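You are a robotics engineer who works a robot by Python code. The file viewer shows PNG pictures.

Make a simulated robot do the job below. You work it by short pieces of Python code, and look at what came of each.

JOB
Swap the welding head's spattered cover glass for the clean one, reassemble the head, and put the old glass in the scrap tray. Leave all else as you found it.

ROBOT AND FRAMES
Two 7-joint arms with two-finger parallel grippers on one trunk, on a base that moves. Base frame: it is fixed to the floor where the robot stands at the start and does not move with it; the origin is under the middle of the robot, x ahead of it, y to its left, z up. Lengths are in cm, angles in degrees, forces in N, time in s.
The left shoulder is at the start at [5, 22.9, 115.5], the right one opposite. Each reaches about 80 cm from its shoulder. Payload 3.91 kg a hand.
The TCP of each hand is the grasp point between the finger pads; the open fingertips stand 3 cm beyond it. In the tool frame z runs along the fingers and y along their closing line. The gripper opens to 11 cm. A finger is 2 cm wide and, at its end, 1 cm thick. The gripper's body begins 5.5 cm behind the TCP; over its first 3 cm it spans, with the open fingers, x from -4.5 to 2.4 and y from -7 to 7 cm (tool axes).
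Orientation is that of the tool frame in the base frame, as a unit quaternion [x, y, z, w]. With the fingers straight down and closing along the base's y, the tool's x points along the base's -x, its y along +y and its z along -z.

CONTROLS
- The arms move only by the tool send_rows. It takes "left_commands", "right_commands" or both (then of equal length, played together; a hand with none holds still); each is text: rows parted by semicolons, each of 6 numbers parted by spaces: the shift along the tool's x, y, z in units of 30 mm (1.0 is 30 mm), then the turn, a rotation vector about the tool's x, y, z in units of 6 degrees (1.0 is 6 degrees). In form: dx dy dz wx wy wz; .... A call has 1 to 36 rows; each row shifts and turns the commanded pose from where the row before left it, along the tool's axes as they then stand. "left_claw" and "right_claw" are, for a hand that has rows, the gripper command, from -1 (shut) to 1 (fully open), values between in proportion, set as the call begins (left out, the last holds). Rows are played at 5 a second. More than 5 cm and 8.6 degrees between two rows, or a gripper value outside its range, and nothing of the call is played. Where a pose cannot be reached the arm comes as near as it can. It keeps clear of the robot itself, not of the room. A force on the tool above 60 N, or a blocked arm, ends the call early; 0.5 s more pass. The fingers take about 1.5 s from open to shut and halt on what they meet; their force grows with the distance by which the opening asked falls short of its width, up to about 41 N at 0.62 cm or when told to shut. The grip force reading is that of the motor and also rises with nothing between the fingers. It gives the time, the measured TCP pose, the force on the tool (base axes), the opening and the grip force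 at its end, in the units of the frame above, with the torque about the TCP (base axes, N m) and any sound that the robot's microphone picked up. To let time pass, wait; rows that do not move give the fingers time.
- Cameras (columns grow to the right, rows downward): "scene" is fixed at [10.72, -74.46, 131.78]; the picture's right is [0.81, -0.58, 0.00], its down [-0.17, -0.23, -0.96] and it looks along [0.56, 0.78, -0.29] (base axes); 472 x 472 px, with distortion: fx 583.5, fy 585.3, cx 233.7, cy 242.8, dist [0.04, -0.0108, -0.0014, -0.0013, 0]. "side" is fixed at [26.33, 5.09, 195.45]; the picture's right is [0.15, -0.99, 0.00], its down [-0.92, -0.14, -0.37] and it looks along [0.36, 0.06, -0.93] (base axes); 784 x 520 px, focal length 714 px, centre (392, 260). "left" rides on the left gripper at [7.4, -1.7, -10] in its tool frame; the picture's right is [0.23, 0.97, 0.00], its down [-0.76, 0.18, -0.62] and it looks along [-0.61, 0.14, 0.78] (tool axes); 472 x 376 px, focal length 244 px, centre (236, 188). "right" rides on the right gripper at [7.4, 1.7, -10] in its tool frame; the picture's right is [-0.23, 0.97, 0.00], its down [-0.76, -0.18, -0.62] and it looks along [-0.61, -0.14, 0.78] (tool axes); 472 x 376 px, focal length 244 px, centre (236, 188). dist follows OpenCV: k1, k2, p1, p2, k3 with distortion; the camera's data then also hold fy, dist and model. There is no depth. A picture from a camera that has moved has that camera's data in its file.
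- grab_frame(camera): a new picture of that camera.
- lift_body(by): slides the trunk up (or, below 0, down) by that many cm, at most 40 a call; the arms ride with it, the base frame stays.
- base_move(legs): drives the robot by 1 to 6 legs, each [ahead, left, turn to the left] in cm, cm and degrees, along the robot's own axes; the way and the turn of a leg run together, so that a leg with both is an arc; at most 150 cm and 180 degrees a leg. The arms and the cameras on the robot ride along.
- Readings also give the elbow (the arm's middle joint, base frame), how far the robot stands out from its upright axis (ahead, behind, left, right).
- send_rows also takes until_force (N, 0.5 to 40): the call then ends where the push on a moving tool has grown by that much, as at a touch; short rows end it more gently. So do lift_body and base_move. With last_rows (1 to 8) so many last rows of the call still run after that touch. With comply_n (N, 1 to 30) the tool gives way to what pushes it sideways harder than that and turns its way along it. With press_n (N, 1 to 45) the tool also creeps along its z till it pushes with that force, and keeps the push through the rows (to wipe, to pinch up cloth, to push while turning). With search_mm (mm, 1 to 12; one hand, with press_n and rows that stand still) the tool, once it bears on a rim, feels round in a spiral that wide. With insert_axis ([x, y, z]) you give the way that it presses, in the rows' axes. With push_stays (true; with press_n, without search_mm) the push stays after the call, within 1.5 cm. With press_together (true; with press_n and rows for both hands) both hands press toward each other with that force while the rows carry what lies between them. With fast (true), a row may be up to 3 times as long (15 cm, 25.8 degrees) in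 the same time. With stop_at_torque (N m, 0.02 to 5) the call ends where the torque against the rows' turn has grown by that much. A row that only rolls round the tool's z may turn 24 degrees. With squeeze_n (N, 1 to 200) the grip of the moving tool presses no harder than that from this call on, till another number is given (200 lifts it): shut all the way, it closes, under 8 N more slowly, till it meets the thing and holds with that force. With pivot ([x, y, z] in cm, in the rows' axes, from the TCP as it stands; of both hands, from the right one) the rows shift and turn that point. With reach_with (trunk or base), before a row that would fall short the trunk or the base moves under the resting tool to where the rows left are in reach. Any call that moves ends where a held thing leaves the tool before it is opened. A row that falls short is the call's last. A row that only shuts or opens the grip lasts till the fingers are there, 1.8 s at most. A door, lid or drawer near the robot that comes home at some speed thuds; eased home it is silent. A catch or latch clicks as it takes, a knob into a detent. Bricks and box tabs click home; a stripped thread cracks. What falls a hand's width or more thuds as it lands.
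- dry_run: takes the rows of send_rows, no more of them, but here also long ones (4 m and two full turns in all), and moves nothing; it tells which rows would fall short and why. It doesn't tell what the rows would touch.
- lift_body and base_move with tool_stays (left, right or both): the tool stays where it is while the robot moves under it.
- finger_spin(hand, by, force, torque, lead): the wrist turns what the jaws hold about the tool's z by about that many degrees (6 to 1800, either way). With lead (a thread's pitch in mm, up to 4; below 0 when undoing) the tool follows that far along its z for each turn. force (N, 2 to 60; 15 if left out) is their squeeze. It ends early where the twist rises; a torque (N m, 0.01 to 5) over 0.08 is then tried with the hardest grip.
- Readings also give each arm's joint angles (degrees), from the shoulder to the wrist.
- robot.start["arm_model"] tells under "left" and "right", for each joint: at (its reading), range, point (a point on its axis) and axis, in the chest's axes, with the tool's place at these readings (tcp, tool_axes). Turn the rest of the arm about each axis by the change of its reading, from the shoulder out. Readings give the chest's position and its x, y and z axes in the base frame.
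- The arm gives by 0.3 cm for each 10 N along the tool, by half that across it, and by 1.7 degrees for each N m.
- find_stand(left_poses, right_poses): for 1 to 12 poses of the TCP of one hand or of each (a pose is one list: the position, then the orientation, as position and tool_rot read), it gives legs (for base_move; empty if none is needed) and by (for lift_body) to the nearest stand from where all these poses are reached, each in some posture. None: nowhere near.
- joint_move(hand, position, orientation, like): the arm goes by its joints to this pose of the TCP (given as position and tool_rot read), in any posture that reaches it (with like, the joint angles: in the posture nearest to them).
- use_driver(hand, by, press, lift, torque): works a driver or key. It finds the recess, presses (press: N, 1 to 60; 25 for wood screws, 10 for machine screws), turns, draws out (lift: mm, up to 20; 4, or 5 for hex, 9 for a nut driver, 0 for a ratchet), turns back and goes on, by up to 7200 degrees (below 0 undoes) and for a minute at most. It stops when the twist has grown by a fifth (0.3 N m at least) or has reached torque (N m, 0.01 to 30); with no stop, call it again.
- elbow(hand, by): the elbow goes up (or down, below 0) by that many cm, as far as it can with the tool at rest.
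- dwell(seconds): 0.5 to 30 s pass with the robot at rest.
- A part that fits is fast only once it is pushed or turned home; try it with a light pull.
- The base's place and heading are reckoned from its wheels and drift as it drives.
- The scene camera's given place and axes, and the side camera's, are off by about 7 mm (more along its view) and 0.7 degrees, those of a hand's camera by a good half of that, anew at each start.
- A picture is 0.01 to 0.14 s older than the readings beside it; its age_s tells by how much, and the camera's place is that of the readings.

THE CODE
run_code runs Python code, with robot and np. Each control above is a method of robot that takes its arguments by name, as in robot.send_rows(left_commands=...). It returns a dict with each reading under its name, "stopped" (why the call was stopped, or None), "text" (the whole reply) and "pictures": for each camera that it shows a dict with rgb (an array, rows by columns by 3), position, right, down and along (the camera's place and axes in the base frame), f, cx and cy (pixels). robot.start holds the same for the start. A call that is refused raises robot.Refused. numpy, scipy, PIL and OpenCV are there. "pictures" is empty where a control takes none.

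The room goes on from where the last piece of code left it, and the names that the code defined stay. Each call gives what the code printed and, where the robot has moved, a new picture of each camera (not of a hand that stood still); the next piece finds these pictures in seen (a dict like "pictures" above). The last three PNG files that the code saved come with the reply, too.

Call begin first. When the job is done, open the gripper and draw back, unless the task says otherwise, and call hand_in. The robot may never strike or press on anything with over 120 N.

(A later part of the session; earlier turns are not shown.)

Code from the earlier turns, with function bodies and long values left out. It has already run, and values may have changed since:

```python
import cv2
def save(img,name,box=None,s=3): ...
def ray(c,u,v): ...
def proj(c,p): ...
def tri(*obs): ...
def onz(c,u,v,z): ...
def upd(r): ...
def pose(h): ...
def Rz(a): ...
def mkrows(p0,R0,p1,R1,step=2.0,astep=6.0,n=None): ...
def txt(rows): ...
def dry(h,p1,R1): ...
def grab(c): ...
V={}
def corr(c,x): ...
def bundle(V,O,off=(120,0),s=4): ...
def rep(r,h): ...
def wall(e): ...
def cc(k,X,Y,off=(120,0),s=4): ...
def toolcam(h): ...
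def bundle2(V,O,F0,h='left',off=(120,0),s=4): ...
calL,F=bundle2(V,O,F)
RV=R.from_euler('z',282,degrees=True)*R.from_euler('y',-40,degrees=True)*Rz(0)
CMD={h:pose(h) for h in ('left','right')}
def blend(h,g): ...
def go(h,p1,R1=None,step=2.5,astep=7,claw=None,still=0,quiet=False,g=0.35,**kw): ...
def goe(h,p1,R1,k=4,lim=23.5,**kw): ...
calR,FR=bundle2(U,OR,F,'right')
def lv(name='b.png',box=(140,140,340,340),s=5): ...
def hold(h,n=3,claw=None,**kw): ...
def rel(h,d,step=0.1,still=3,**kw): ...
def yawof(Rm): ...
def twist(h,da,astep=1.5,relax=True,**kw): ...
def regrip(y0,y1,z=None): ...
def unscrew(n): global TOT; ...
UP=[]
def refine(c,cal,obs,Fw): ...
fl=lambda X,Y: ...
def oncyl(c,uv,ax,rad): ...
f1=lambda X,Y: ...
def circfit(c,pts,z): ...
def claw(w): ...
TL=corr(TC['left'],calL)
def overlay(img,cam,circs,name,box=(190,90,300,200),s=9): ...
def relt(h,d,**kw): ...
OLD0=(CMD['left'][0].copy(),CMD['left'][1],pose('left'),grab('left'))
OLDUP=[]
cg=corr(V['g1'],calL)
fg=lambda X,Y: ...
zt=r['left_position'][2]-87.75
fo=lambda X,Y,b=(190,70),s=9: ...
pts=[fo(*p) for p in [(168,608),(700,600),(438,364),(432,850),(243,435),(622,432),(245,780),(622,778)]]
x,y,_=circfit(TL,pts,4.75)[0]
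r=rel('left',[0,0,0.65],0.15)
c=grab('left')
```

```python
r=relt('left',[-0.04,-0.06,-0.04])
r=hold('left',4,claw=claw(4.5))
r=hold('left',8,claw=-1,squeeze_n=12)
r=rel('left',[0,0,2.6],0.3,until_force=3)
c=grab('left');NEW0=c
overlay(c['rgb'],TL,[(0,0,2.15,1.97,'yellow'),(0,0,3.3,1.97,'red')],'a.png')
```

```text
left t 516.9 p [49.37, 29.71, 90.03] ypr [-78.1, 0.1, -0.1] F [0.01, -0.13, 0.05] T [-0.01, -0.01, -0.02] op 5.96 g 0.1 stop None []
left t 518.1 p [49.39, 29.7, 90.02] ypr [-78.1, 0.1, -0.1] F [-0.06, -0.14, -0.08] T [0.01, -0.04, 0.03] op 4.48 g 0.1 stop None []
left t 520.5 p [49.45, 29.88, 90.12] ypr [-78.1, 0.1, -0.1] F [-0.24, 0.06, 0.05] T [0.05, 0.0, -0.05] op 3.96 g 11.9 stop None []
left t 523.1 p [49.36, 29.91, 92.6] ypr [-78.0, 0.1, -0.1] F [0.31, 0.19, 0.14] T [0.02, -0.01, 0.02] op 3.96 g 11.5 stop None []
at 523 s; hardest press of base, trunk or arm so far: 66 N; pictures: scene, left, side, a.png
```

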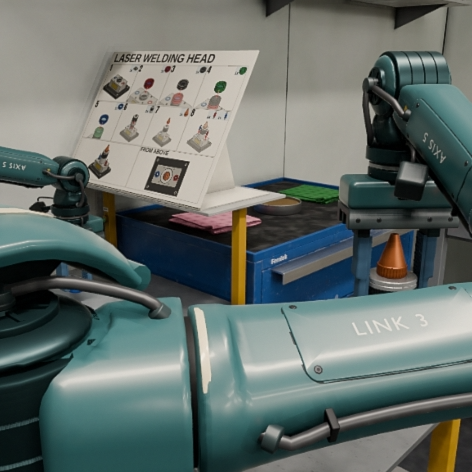

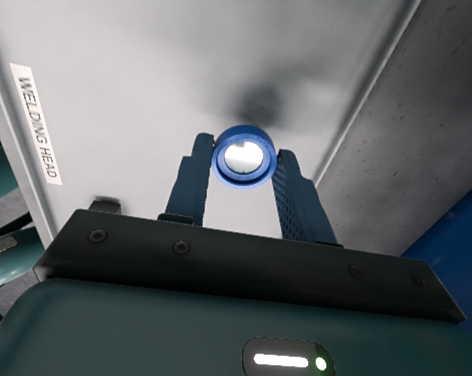

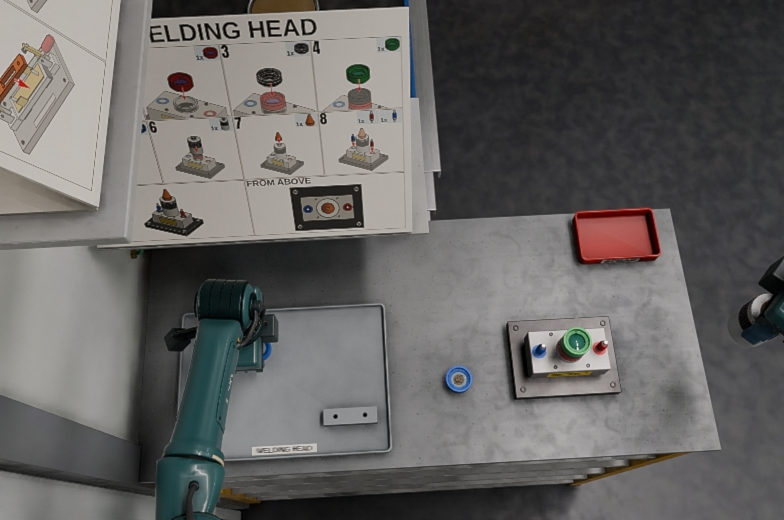

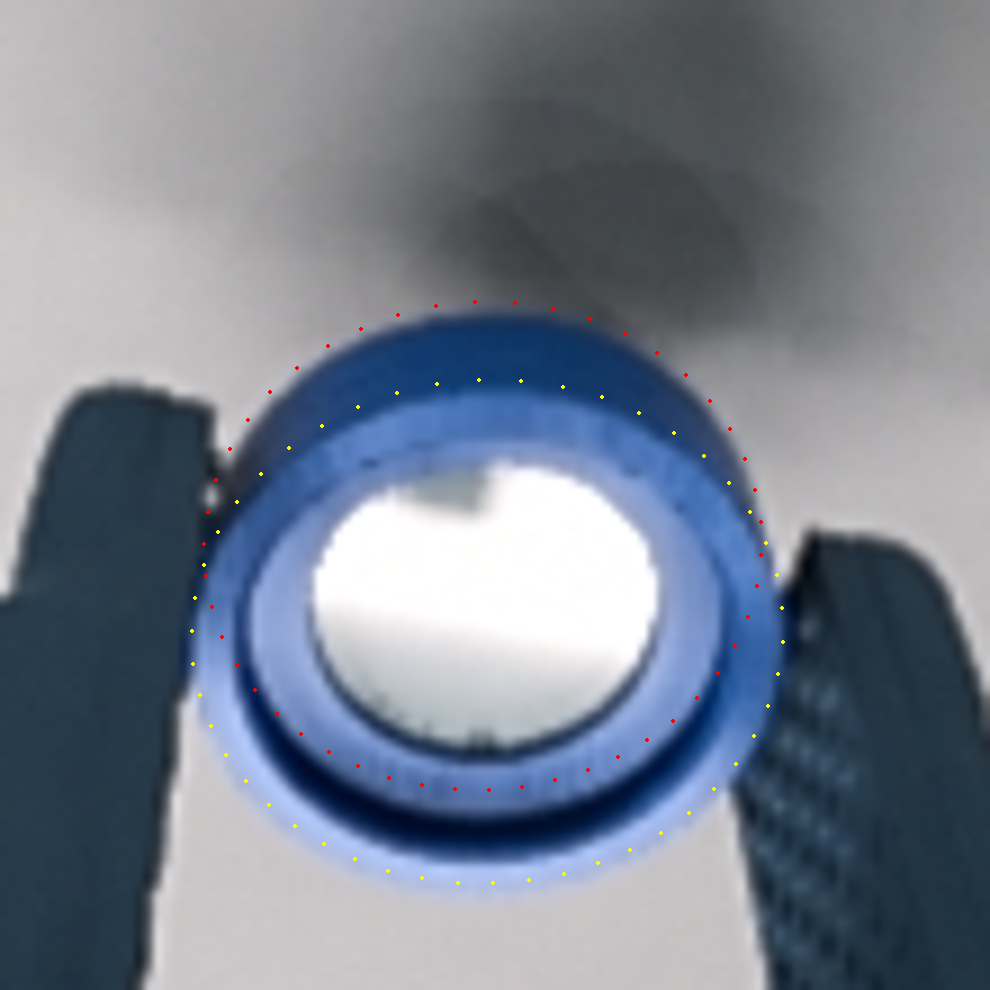

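```python
r=goe('left',[48.5,24,92.8],Rz(282),2,step=1)
r=goe('left',[49,12,100],Rz(282),4,step=1.5)
r=goe('left',[52,-2,104.6],Rz(282),2,step=1.5)
tgt=OLDUP[-1][0]+Rz(282).apply([0.05,0,0]);print(tgt,OLD0[0])
r=goe('left',tgt,Rz(282),2,step=1.2,still=3)
def feat(img,uv,rad=5,dark=True):
    # centroid of a dark screw head near uv
    u,v=uv
    g=cv2.cvtColor(img,cv2.COLOR_RGB2GRAY).astype(float)
    for _ in range(3):
        ys,xs=np.mgrid[int(v)-rad:int(v)+rad+1,int(u)-rad:int(u)+rad+1]
        w=g[ys,xs];bg=np.percentile(w,75);w=np.clip(bg-w-15,0,None)
        w*=((xs+.5-u)**2+(ys+.5-v)**2)<(rad+.3)**2
        u,v=((xs+.5)*w).sum()/w.sum(),((ys+.5)*w).sum()/w.sum()
    return np.array([u,v])
def match(ref,img,uv,hw=7,sr=6):
    a=cv2.resize(cv2.cvtColor(ref,cv2.COLOR_RGB2GRAY),None,fx=6,fy=6,interpolation=cv2.INTER_CUBIC)
    b=cv2.resize(cv2.cvtColor(img,cv2.COLOR_RGB2GRAY),None,fx=6,fy=6,interpolation=cv2.INTER_CUBIC)
    u,v=int(uv[0]*6),int(uv[1]*6);h=hw*6;s=sr*6
    m=cv2.matchTemplate(b[v-h-s:v+h+s,u-h-s:u+h+s],a[v-h:v+h,u-h:u+h],cv2.TM_CCOEFF_NORMED)
    j,i=np.unravel_index(m.argmax(),m.shape);return np.array([i-s,j-s])/6,round(float(m.max()),2)
def cmp(ref,c,cal,names):
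    cr=corr(ref,cal)
    for n in names:
        uv=proj(cr,F[n]);d,q=match(ref['rgb'],c['rgb'],uv)
        print(n,uv.round(1),d.round(2),q,'world shift of hand',(onz(cr,*uv,F[n][2])-onz(cr,*(uv+d),F[n][2])).round(2))
c=grab('left');cmp(OLDUP[-1][2],c,calL,['sNL','sFL','sNR','BP','pFL','pNR'])
save(c['rgb'],'b.png',(170,50,320,200),6)
```

```text
left t 525.4 p [48.48, 23.88, 92.78] ypr [-78.0, -0.4, 0.3] F [0.5, 0.3, -0.4] T [0.01, 0.01, 0.01] op 3.96 g 12.1 stop None []
 elbow [19.33, 25.2, 119.83] wall 20.6 [106.6, 58.8, -122.0, 81.1, -78.2, 73.7, 108.2]
left t 529.6 p [48.89, 12.11, 99.89] ypr [-77.7, -0.1, 0.2] F [-0.1, 0.2, -1.0] T [-0.03, 0.05, -0.01] op 3.96 g 11.6 stop None []
 elbow [21.57, 23.39, 123.46] wall 18.4 [114.6, 52.4, -118.4, 95.6, -76.0, 80.4, 128.7]
left t 532.7 p [51.87, -2.09, 104.56] ypr [-78.2, -0.1, -0.1] F [-0.3, -0.5, -0.7] T [0.0, 0.0, 0.01] op 3.96 g 11.8 stop None []
 elbow [28.68, 16.44, 127.04] wall 10.1 [117.0, 32.9, -112.9, 93.2, -67.8, 81.9, 144.0]
[ 55.77776112 -16.31391061 104.62245082] [ 55.7881567  -16.36281799 100.37245082]
left t 536.8 p [55.79, -16.29, 104.61] ypr [-77.7, 0.1, -0.1] F [0.26, 0.04, -0.36] T [0.04, -0.05, -0.01] op 3.96 g 11.3 stop None []
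 elbow [35.3, 5.32, 127.28] wall -2.1 [113.8, 8.9, -109.5, 77.0, -63.3, 81.4, 152.2]
sNL [220.1  69.3] [0.  0.5] 0.97 world shift of hand [-0.02  0.04  0.  ]
sFL [274.3  82.8] [0.   0.83] 0.99 world shift of hand [-0.04  0.06  0.  ]
sNR [211.  120.4] [-0.33  0.5 ] 0.96 world shift of hand [0.01 0.06 0.  ]
BP [256.   59.4] [0.33 0.83] 0.98 world shift of hand [-0.05  0.04  0.  ]
pFL [308.   28.3] [0.   1.67] 0.9 world shift of hand [-0.07  0.11  0.  ]
pNR [189.1 137.1] [-0.67  0.5 ] 0.9 world shift of hand [0.06 0.1  0.  ]
at 537 s; hardest press of base, trunk or arm so far: 66 N; pictures: scene, left, side, b.png
```

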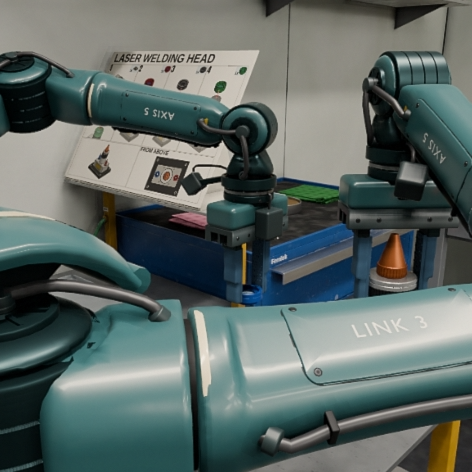

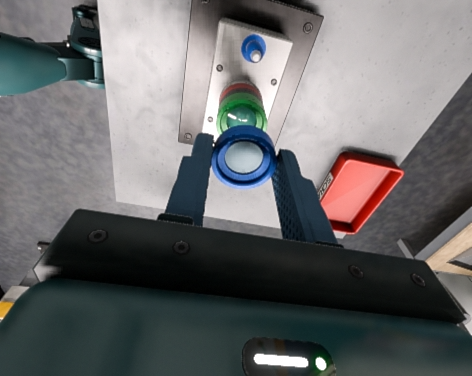

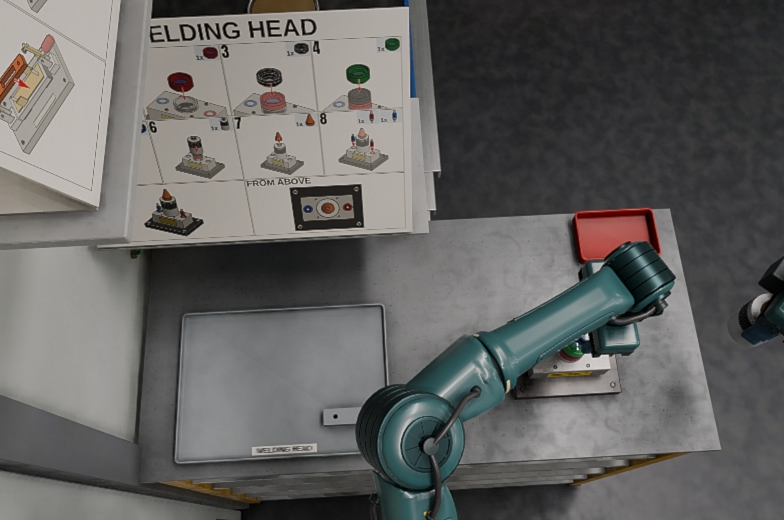

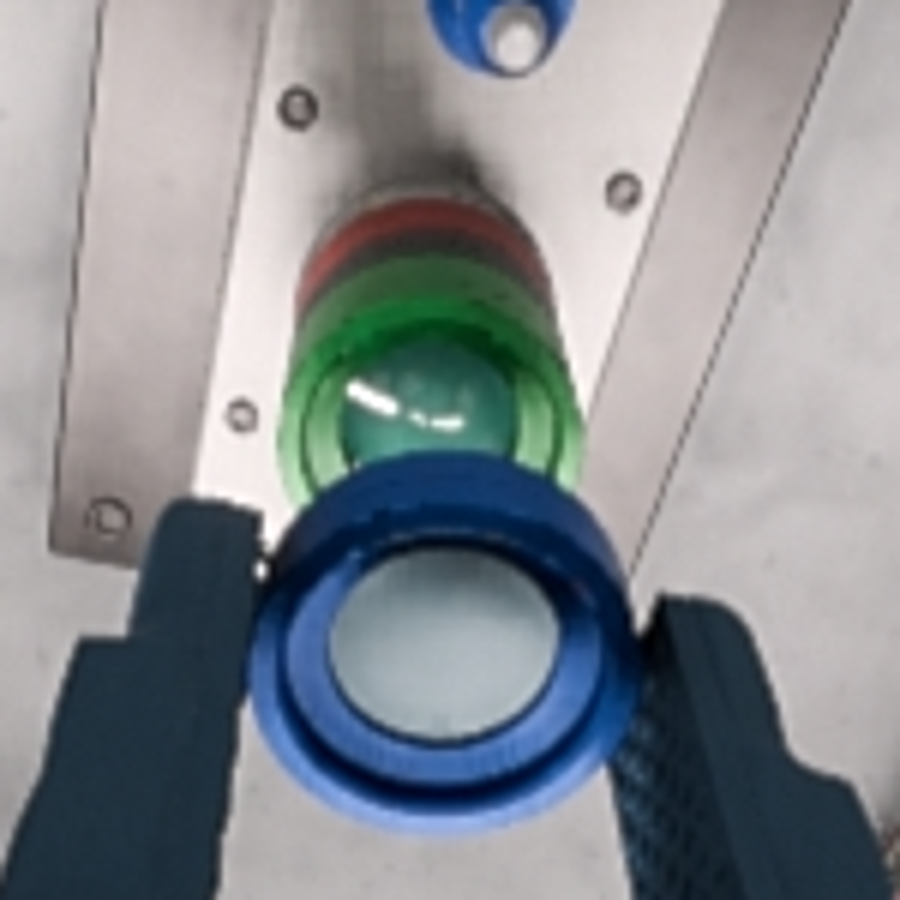

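```python
p=CMD['left'][0].copy()
r=go('left',[p[0],p[1],OLDUP[0][0][2]],CMD['left'][1],step=0.3,still=3,g=0,until_force=2.5)
c=grab('left');cmp(OLDUP[0][2],c,calL,['sNL','sFL','BP'])
if not r['stopped']:
    r=go('left',[p[0],p[1],100.1],CMD['left'][1],step=0.04,still=3,g=0,until_force=4)
    r=hold('left',3)
c=grab('left');cmp(OLD0[3],c,calL,['sNL','sFL','BP'])
overlay(c['rgb'],TL,[(0,0,2.15,1.97,'yellow'),(0,0,3.3,1.97,'red')],'a.png')
c2=grab('right');save(c2['rgb'][::-1,::-1].copy(),'c.png',(30,130,190,290),6)
```

```text
left t 540.0 p [55.91, -16.23, 101.19] ypr [-77.7, 0.1, -0.1] F [-0.17, 0.22, -0.27] T [-0.02, 0.01, 0.01] op 3.96 g 10.9 stop None []
sNL [217.2  76.7] [-1.   -0.17] 0.96 world shift of hand [0.07 0.02 0.  ]
sFL [279.4  91.8] [-1.33  0.67] 0.97 world shift of hand [0.07 0.09 0.  ]
BP [259.1  66.8] [-1.17  0.  ] 0.97 world shift of hand [0.07 0.03 0.  ]
left t 545.8 p [55.76, -16.43, 100.34] ypr [-77.7, 0.1, -0.1] F [-1.2, 0.5, -0.3] T [0.02, 0.0, -0.01] op 3.96 g 11.7 stop stopped in row 26 (left hand): the force on the tool changed by as much as was asked; the commanded pose now lies on the row's line, as far along as the tool got ["stopped in row 26 (left hand): the force on the tool changed by as much as was asked; the commanded pose now lies on the row's line, as far along as the tool got"]
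left t 546.4 p [55.76, -16.43, 100.34] ypr [-77.7, 0.1, -0.2] F [-0.5, 0.22, 0.43] T [0.01, -0.03, 0.01] op 3.96 g 12.0 stop None []
sNL [218.3  81.8] [-1.    0.83] 0.96 world shift of hand [0.04 0.08 0.  ]
sFL [282.3  97.2] [-1.33  1.  ] 0.97 world shift of hand [0.05 0.11 0.  ]
BP [262.   72.6] [-0.83  1.17] 0.97 world shift of hand [0.02 0.07 0.  ]
at 546 s; hardest press of base, trunk or arm so far: 66 N; pictures: scene, left, side, a.png, c.png
```

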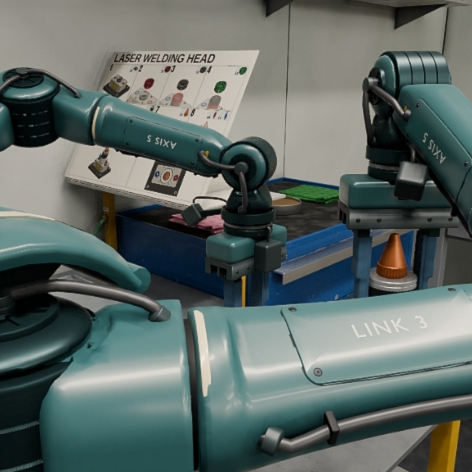

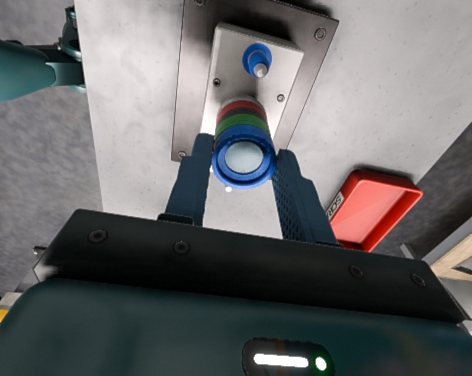

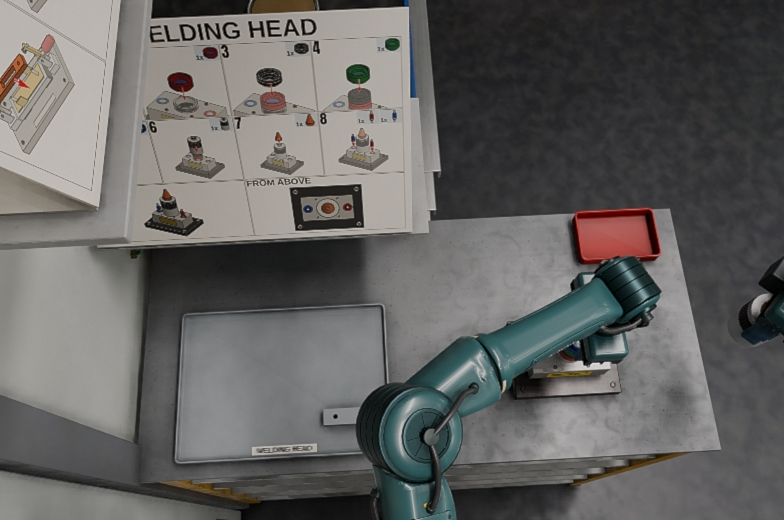

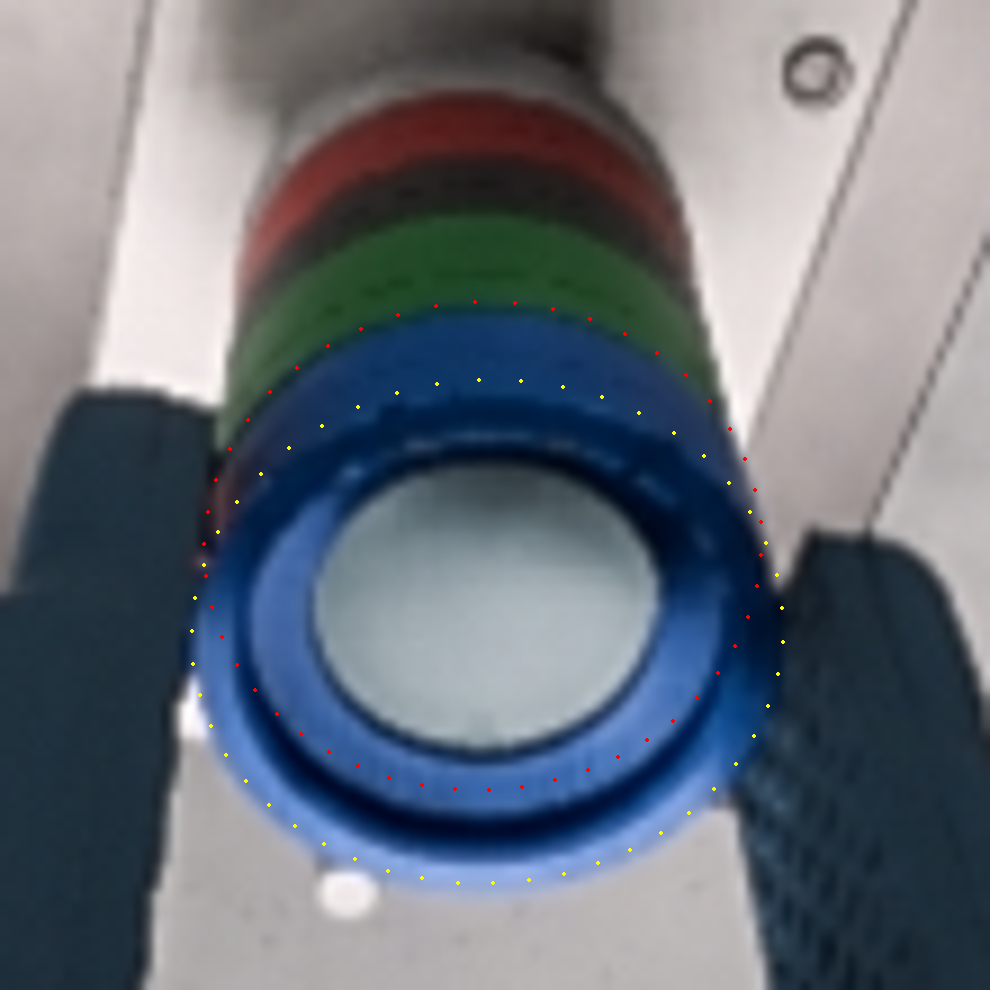

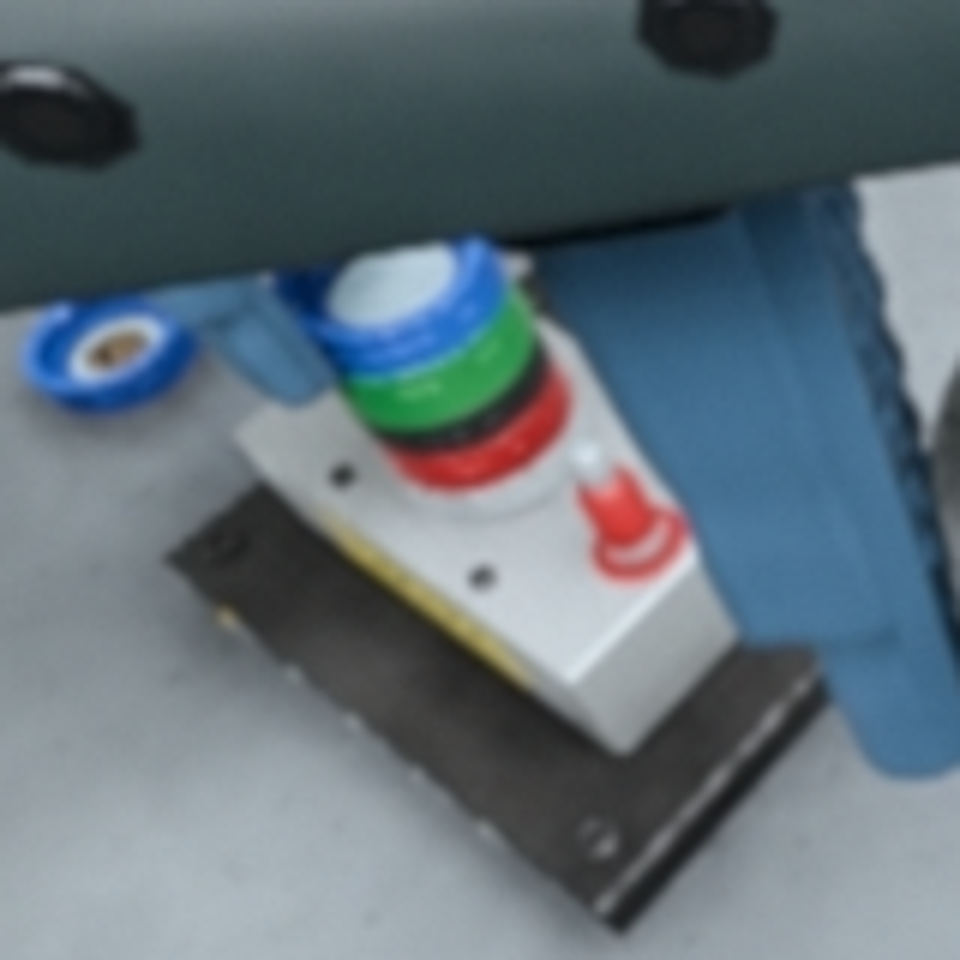

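```python
r=relt('left',[-0.01,-0.05,0.02],step=0.03)
c=grab('left');cmp(OLD0[3],c,calL,['sNL','sFL','BP'])
r=hold('left',6,claw=claw(5.4),squeeze_n=200)
c=grab('left');overlay(c['rgb'],TL,[(0,0,2.15,1.97,'yellow'),(0,0,3.3,1.97,'red')],'a.png')
r=rel('left',[0,0,2],0.3,until_force=2)
r=go('left',[55,-14,106],Rz(282),step=1,still=3,claw=1)
c=grab('left');save(c['rgb'],'b.png',(160,40,320,200),6)
r=goe('left',[52,0,110],Rz(282),2)
r=goe('left',[52.2,1,100.5],RV,2,still=3)
LS2=grab('left');save(LS2['rgb'][::-1,::-1].copy(),'c.png',(210,160,290,250),12)
```

```text
left t 547.5 p [55.77, -16.43, 100.34] ypr [-77.7, 0.1, -0.2] F [-0.62, 0.26, -0.17] T [0.03, 0.0, 0.0] op 3.96 g 11.7 stop None []
sNL [218.3  81.8] [-1.    0.83] 0.96 world shift of hand [0.04 0.08 0.  ]
sFL [282.3  97.2] [-1.33  1.  ] 0.97 world shift of hand [0.05 0.11 0.  ]
BP [262.   72.6] [-0.83  1.17] 0.97 world shift of hand [0.02 0.07 0.  ]
left t 549.1 p [55.79, -16.44, 100.3] ypr [-77.7, 0.1, -0.2] F [0.03, 0.03, 0.06] T [0.01, 0.02, 0.02] op 5.38 g 0.0 stop None []
left t 551.3 p [55.93, -16.25, 102.34] ypr [-77.7, 0.1, -0.1] F [0.03, 0.14, -0.17] T [0.04, 0.0, -0.02] op 5.38 g 0.0 stop None []
left t 553.0 p [55.19, -13.88, 106.1] ypr [-78.2, 0.0, 0.0] F [-0.18, 0.2, -0.18] T [0.03, 0.0, 0.01] op 10.98 g 0.0 stop None []
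left t 555.1 p [51.87, -0.04, 110.03] ypr [-78.2, 0.0, 0.0] F [0.1, -1.0, 0.5] T [0.0, 0.0, 0.04] op 10.98 g 0.1 stop None []
 elbow [27.21, 17.16, 128.62] wall 11.1 [121.2, 34.7, -110.1, 89.2, -64.8, 89.4, 139.6]
left t 557.6 p [52.29, 1.11, 100.44] ypr [-78.1, -39.9, -0.0] F [0.08, -0.39, 0.15] T [0.01, -0.02, 0.02] op 10.98 g 0.1 stop None []
 elbow [21.88, 24.1, 118.23] wall 19.0 [98.4, 54.5, -102.7, 92.9, -50.4, 61.7, 116.9]
at 558 s; hardest press of base, trunk or arm so far: 66 N; pictures: scene, left, side, a.png, b.png, c.png
```

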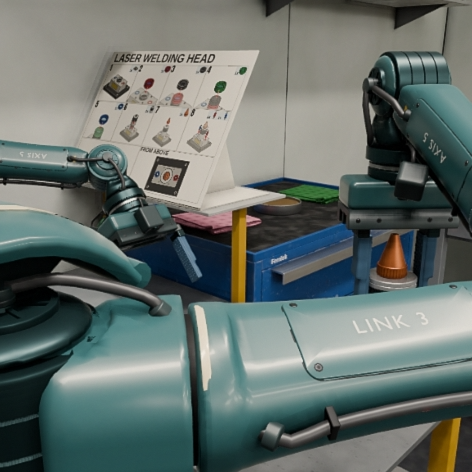

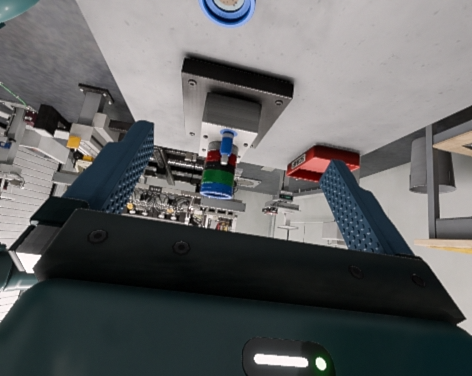

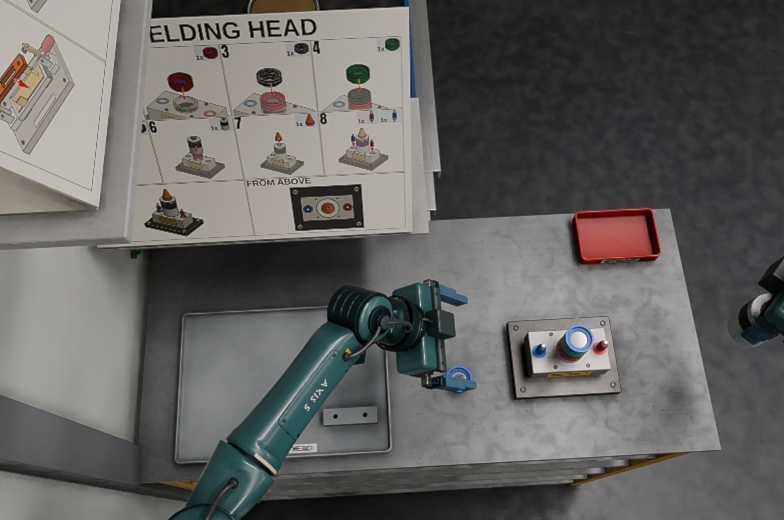

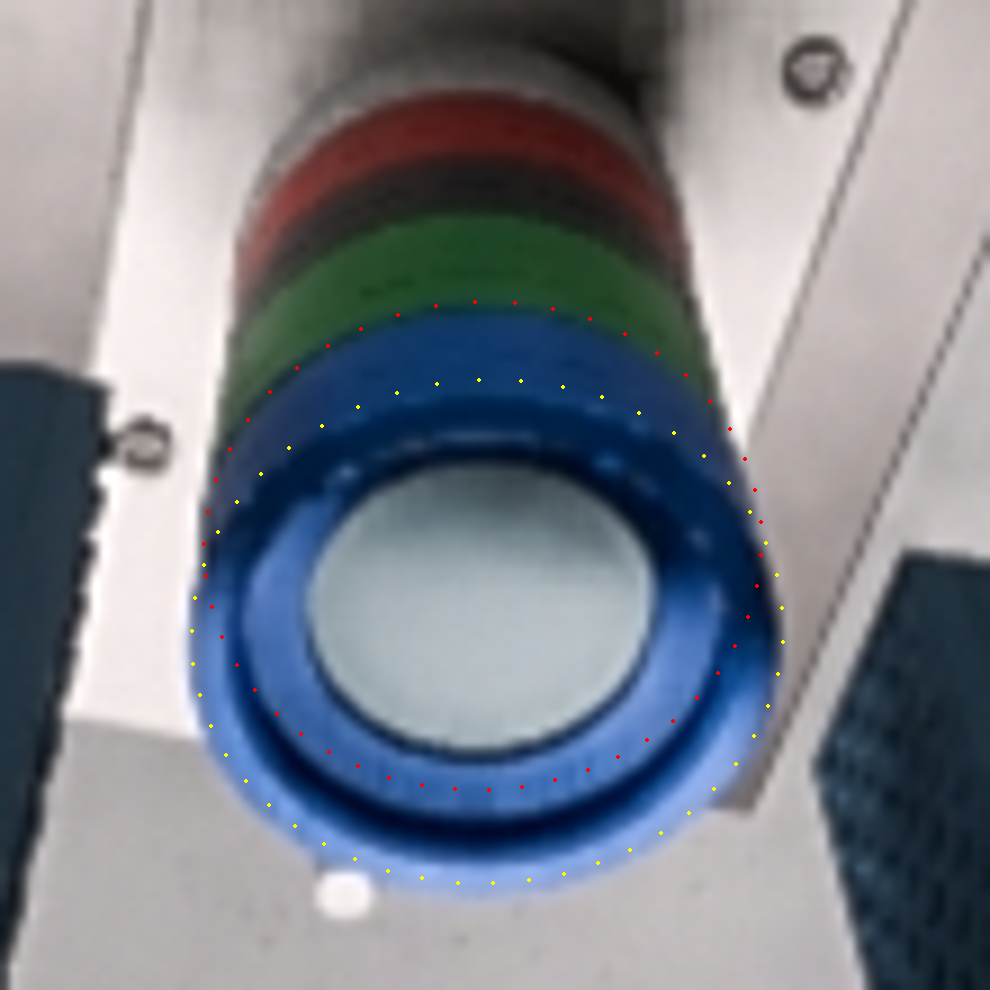

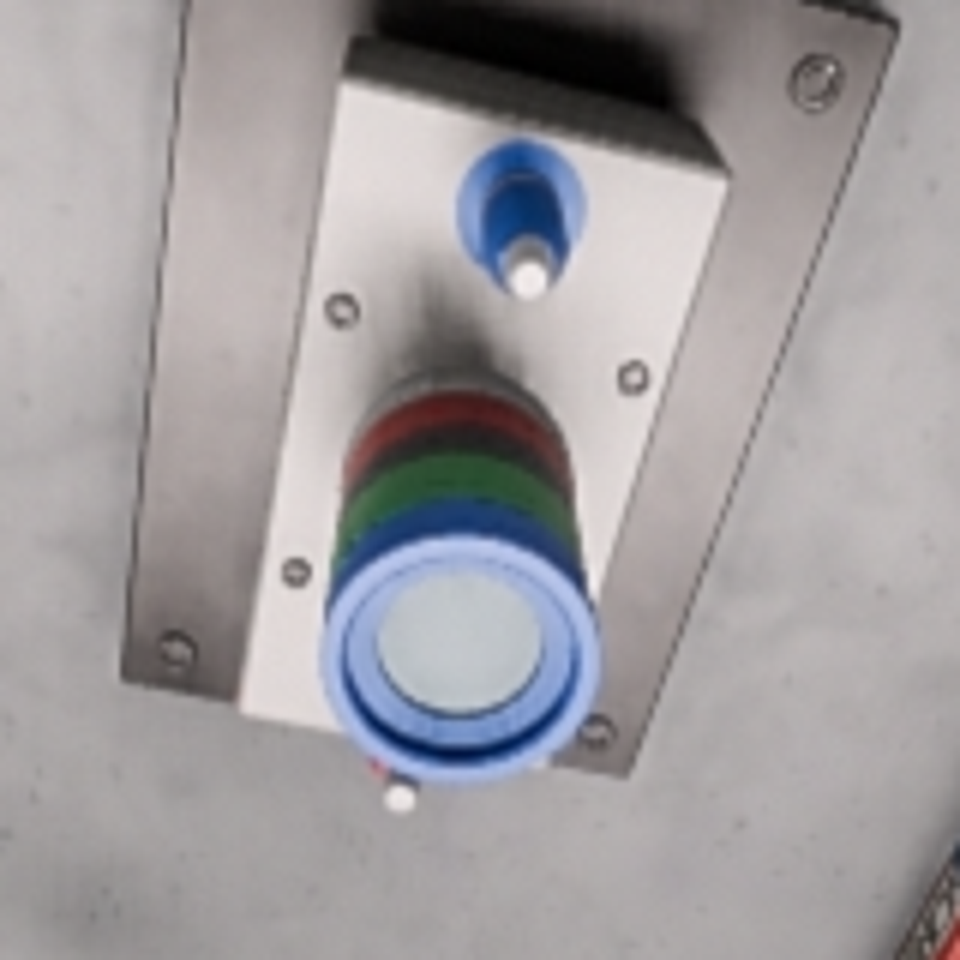

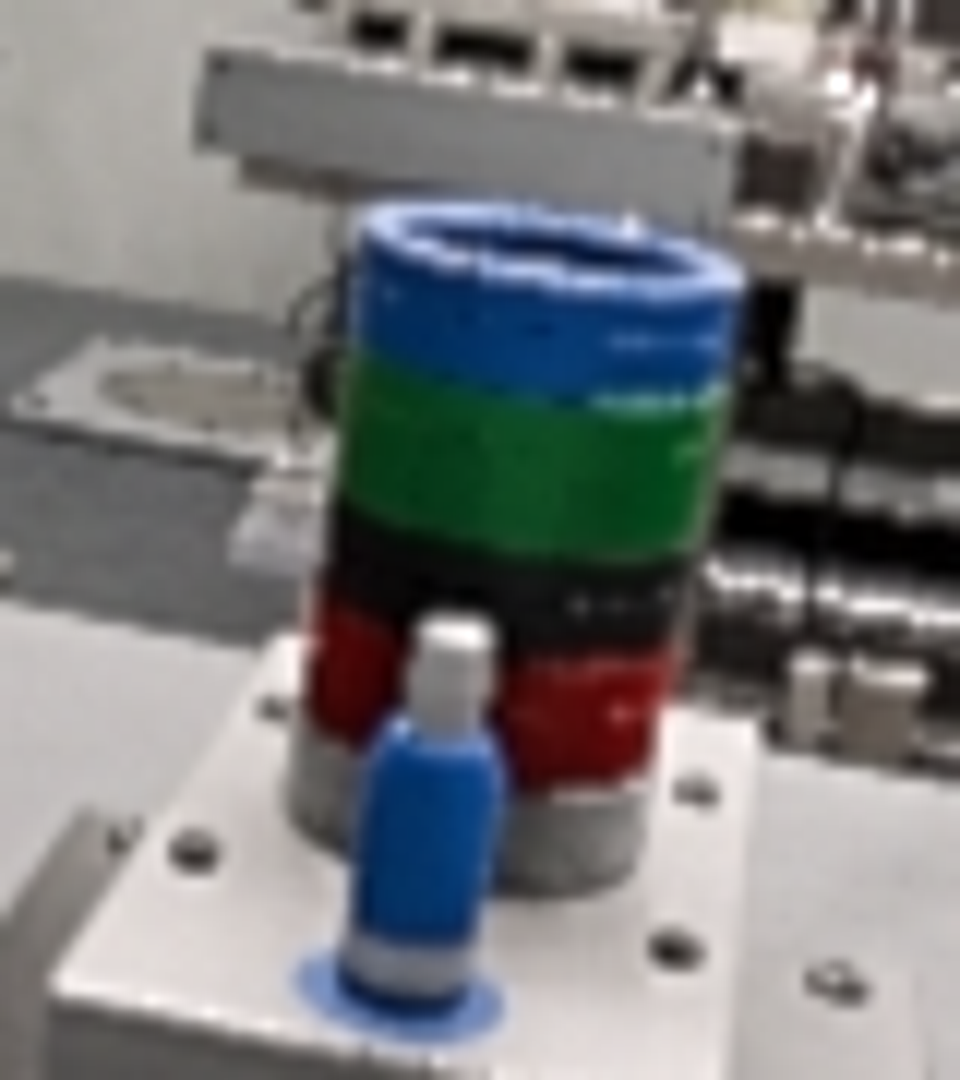

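```python
pm=np.mean([u[1][0] for u in UP],0);print(pm,[round(u[1][0][2]-u[0][2],2) for u in UP])
RB=Rz(58.0)
r=go('right',[57.5,-28,110.3],RB,step=1.2,g=0.5)
r=go('right',[pm[0],pm[1],110.3],RB,step=1.0,still=2,g=0.5)
r=go('right',[pm[0],pm[1],107.22],RB,step=0.4,still=3,g=0.3,until_force=2.5)
c=grab('right');cmp(UP[-1][3],c,calR,['sNL','sNR','RP','pNL','pFR'])
save(np.hstack([UP[-1][3]['rgb'][0:240,130:340],c['rgb'][0:240,130:340]]),'a.png',None,3)
c=grab('left');save(np.hstack([UP[-1][2]['rgb'][::-1,::-1][130:260,200:300],c['rgb'][::-1,::-1][130:260,200:300]]),'b.png',None,7)
```

```text
[ 55.82428571 -16.31285714 104.22714286] [np.float64(-0.58), np.float64(-0.48), np.float64(-0.49), np.float64(-0.4), np.float64(-0.47), np.float64(-0.46), np.float64(-0.57)]
right t 559.6 p [57.57, -28.02, 110.17] ypr [57.9, -0.1, 0.1] F [-0.4, 0.1, -3.2] T [-0.01, -0.03, 0.03] op 5.09 g 31.9 stop None []
right t 562.5 p [55.81, -16.33, 110.34] ypr [58.1, -0.1, 0.1] F [0.29, 0.09, -2.0] T [0.02, -0.04, 0.01] op 5.09 g 31.6 stop None []
right t 564.9 p [55.76, -16.29, 107.25] ypr [57.9, -0.1, 0.2] F [-0.04, -0.05, -2.21] T [0.02, 0.0, -0.02] op 5.09 g 31.5 stop None []
sNL [269.5  71. ] [-1.67 -0.33] 1.0 world shift of hand [-0.09  0.13  0.  ]
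sNR [226.6  38.2] [-1.67 -0.17] 1.0 world shift of hand [-0.09  0.11  0.  ]
RP [186.1  58.2] [-1.33  0.17] 1.0 world shift of hand [-0.09  0.07  0.  ]
pNL [311.3  66.7] [-1.33 -0.67] 0.87 world shift of hand [-0.07  0.15  0.  ]
pFR [157.9  71.9] [-1.17  0.17] 0.99 world shift of hand [-0.1   0.08  0.  ]
at 565 s; hardest press of base, trunk or arm so far: 66 N; pictures: scene, right, side, a.png, b.png
```

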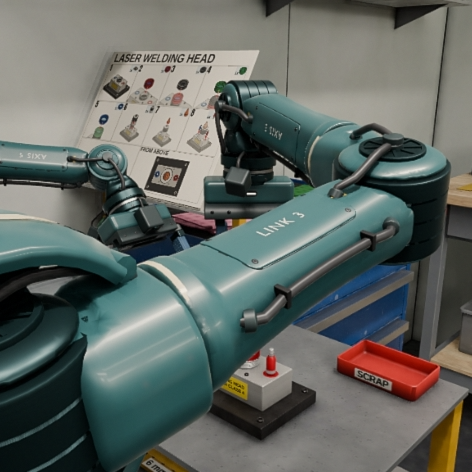

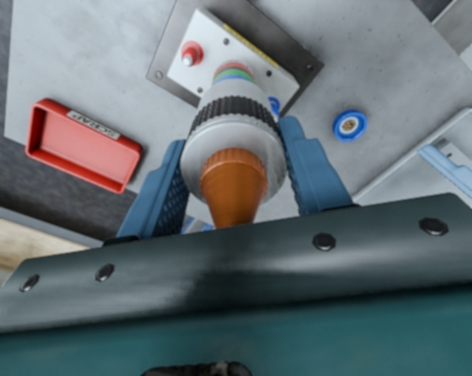

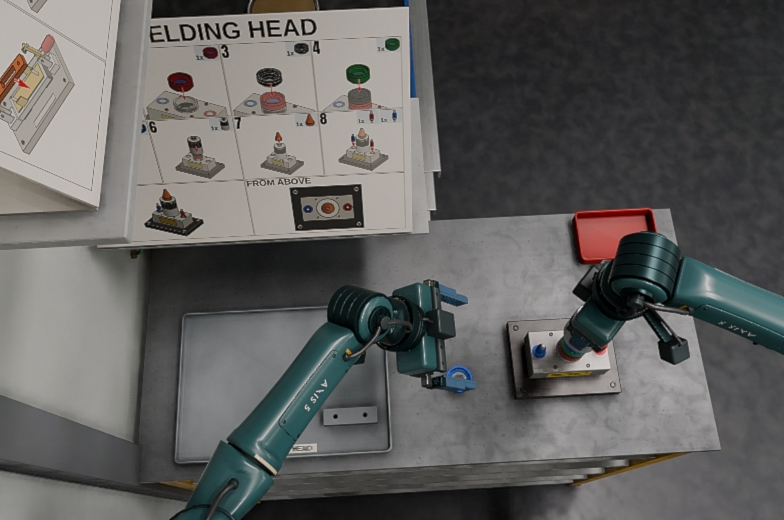

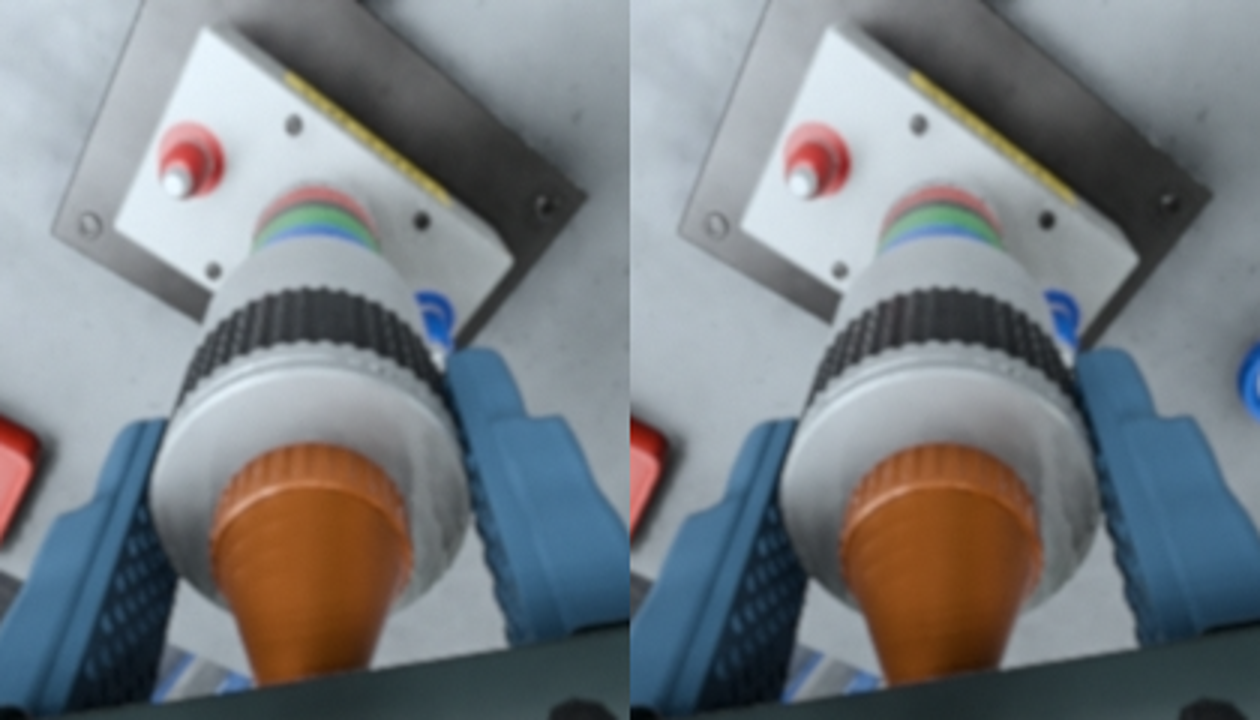

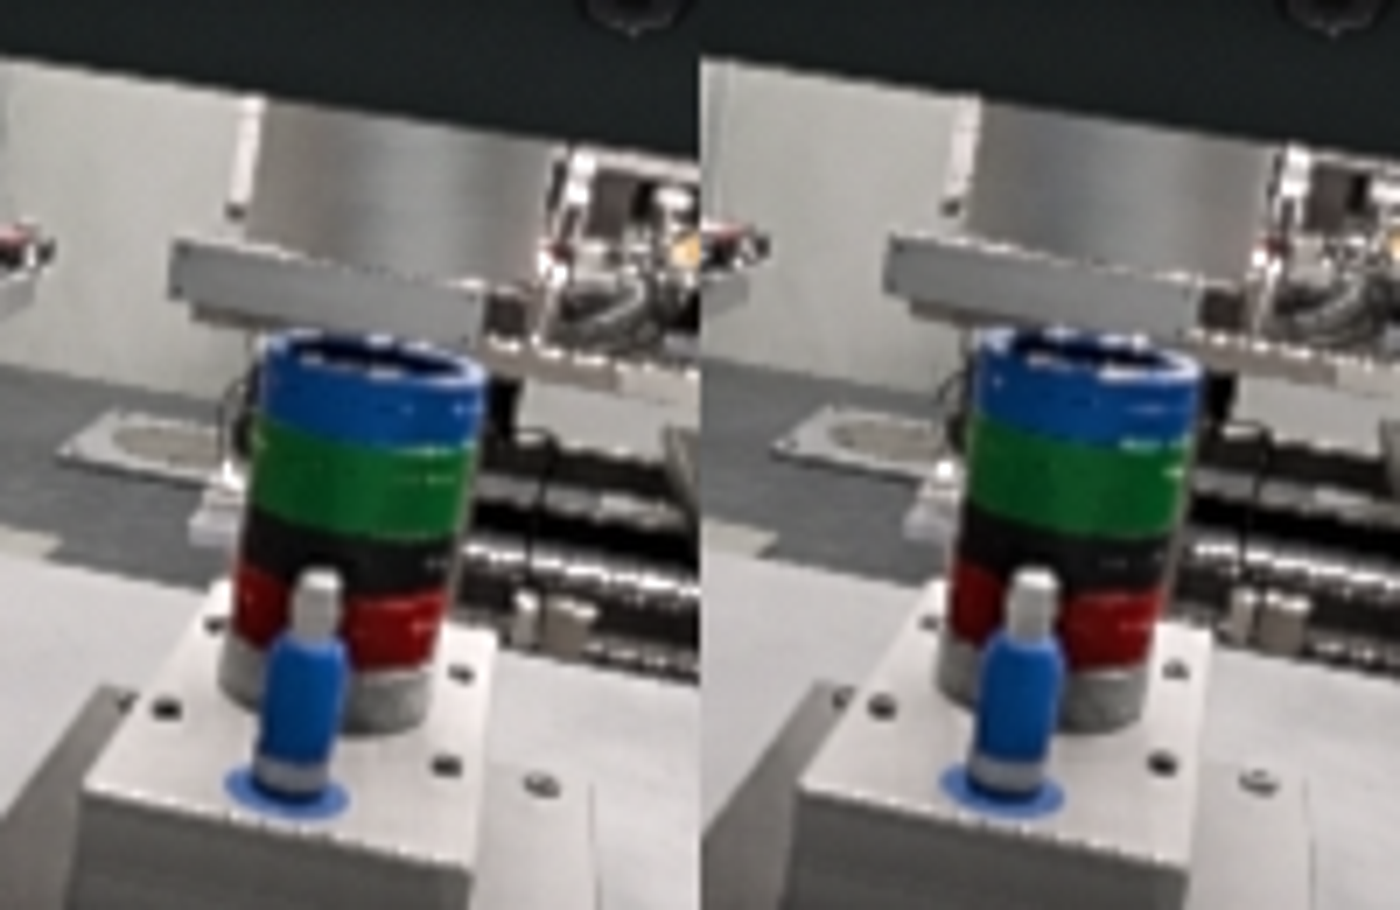

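```python
def offs(ref,c,cal,names):
    cr=corr(ref,cal);out=[]
    for n in names:
        uv=proj(cr,F[n]);d,q=match(ref['rgb'],c['rgb'],uv)
        if q>0.9: out.append((onz(cr,*uv,F[n][2])-onz(cr,*(uv+d),F[n][2]))[:2])
    return np.mean(out,0),len(out)
r=rel('right',[0.08,-0.10,-1.0],0.2,until_force=2.5)
o,n=offs(UP[-2][3],grab('right'),calR,['sNL','sNR','RP']);print(o,n)
r=rel('right',[-o[0],-o[1],-0.3],0.1,until_force=2.5)
r=rel('right',[0,0,-0.7],0.06,until_force=2.0)
o,n=offs(UP[-3][3],grab('right'),calR,['sNL','sNR','RP']);print(o,n)
c=grab('left');save(np.hstack([UP[-3][2]['rgb'][::-1,::-1][130:260,200:300],c['rgb'][::-1,::-1][130:260,200:300]]),'b.png',None,7)
```

```text
right t 566.9 p [55.81, -16.43, 106.32] ypr [57.9, -0.1, 0.2] F [0.16, 0.01, -2.93] T [-0.02, 0.02, -0.01] op 5.09 g 32.1 stop None []
[-0.02333333 -0.00666667] 3
right t 568.5 p [55.76, -16.44, 105.97] ypr [57.9, -0.1, 0.2] F [-0.1, 0.13, -2.48] T [-0.01, 0.0, -0.01] op 5.09 g 31.9 stop None []
right t 571.7 p [55.76, -16.26, 105.11] ypr [57.9, -0.1, 0.2] F [0.03, 0.1, -2.54] T [0.0, 0.02, -0.01] op 5.09 g 32.0 stop None []
[-0.03333333  0.01666667] 3
at 572 s; hardest press of base, trunk or arm so far: 66 N; pictures: scene, right, side, b.png
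```

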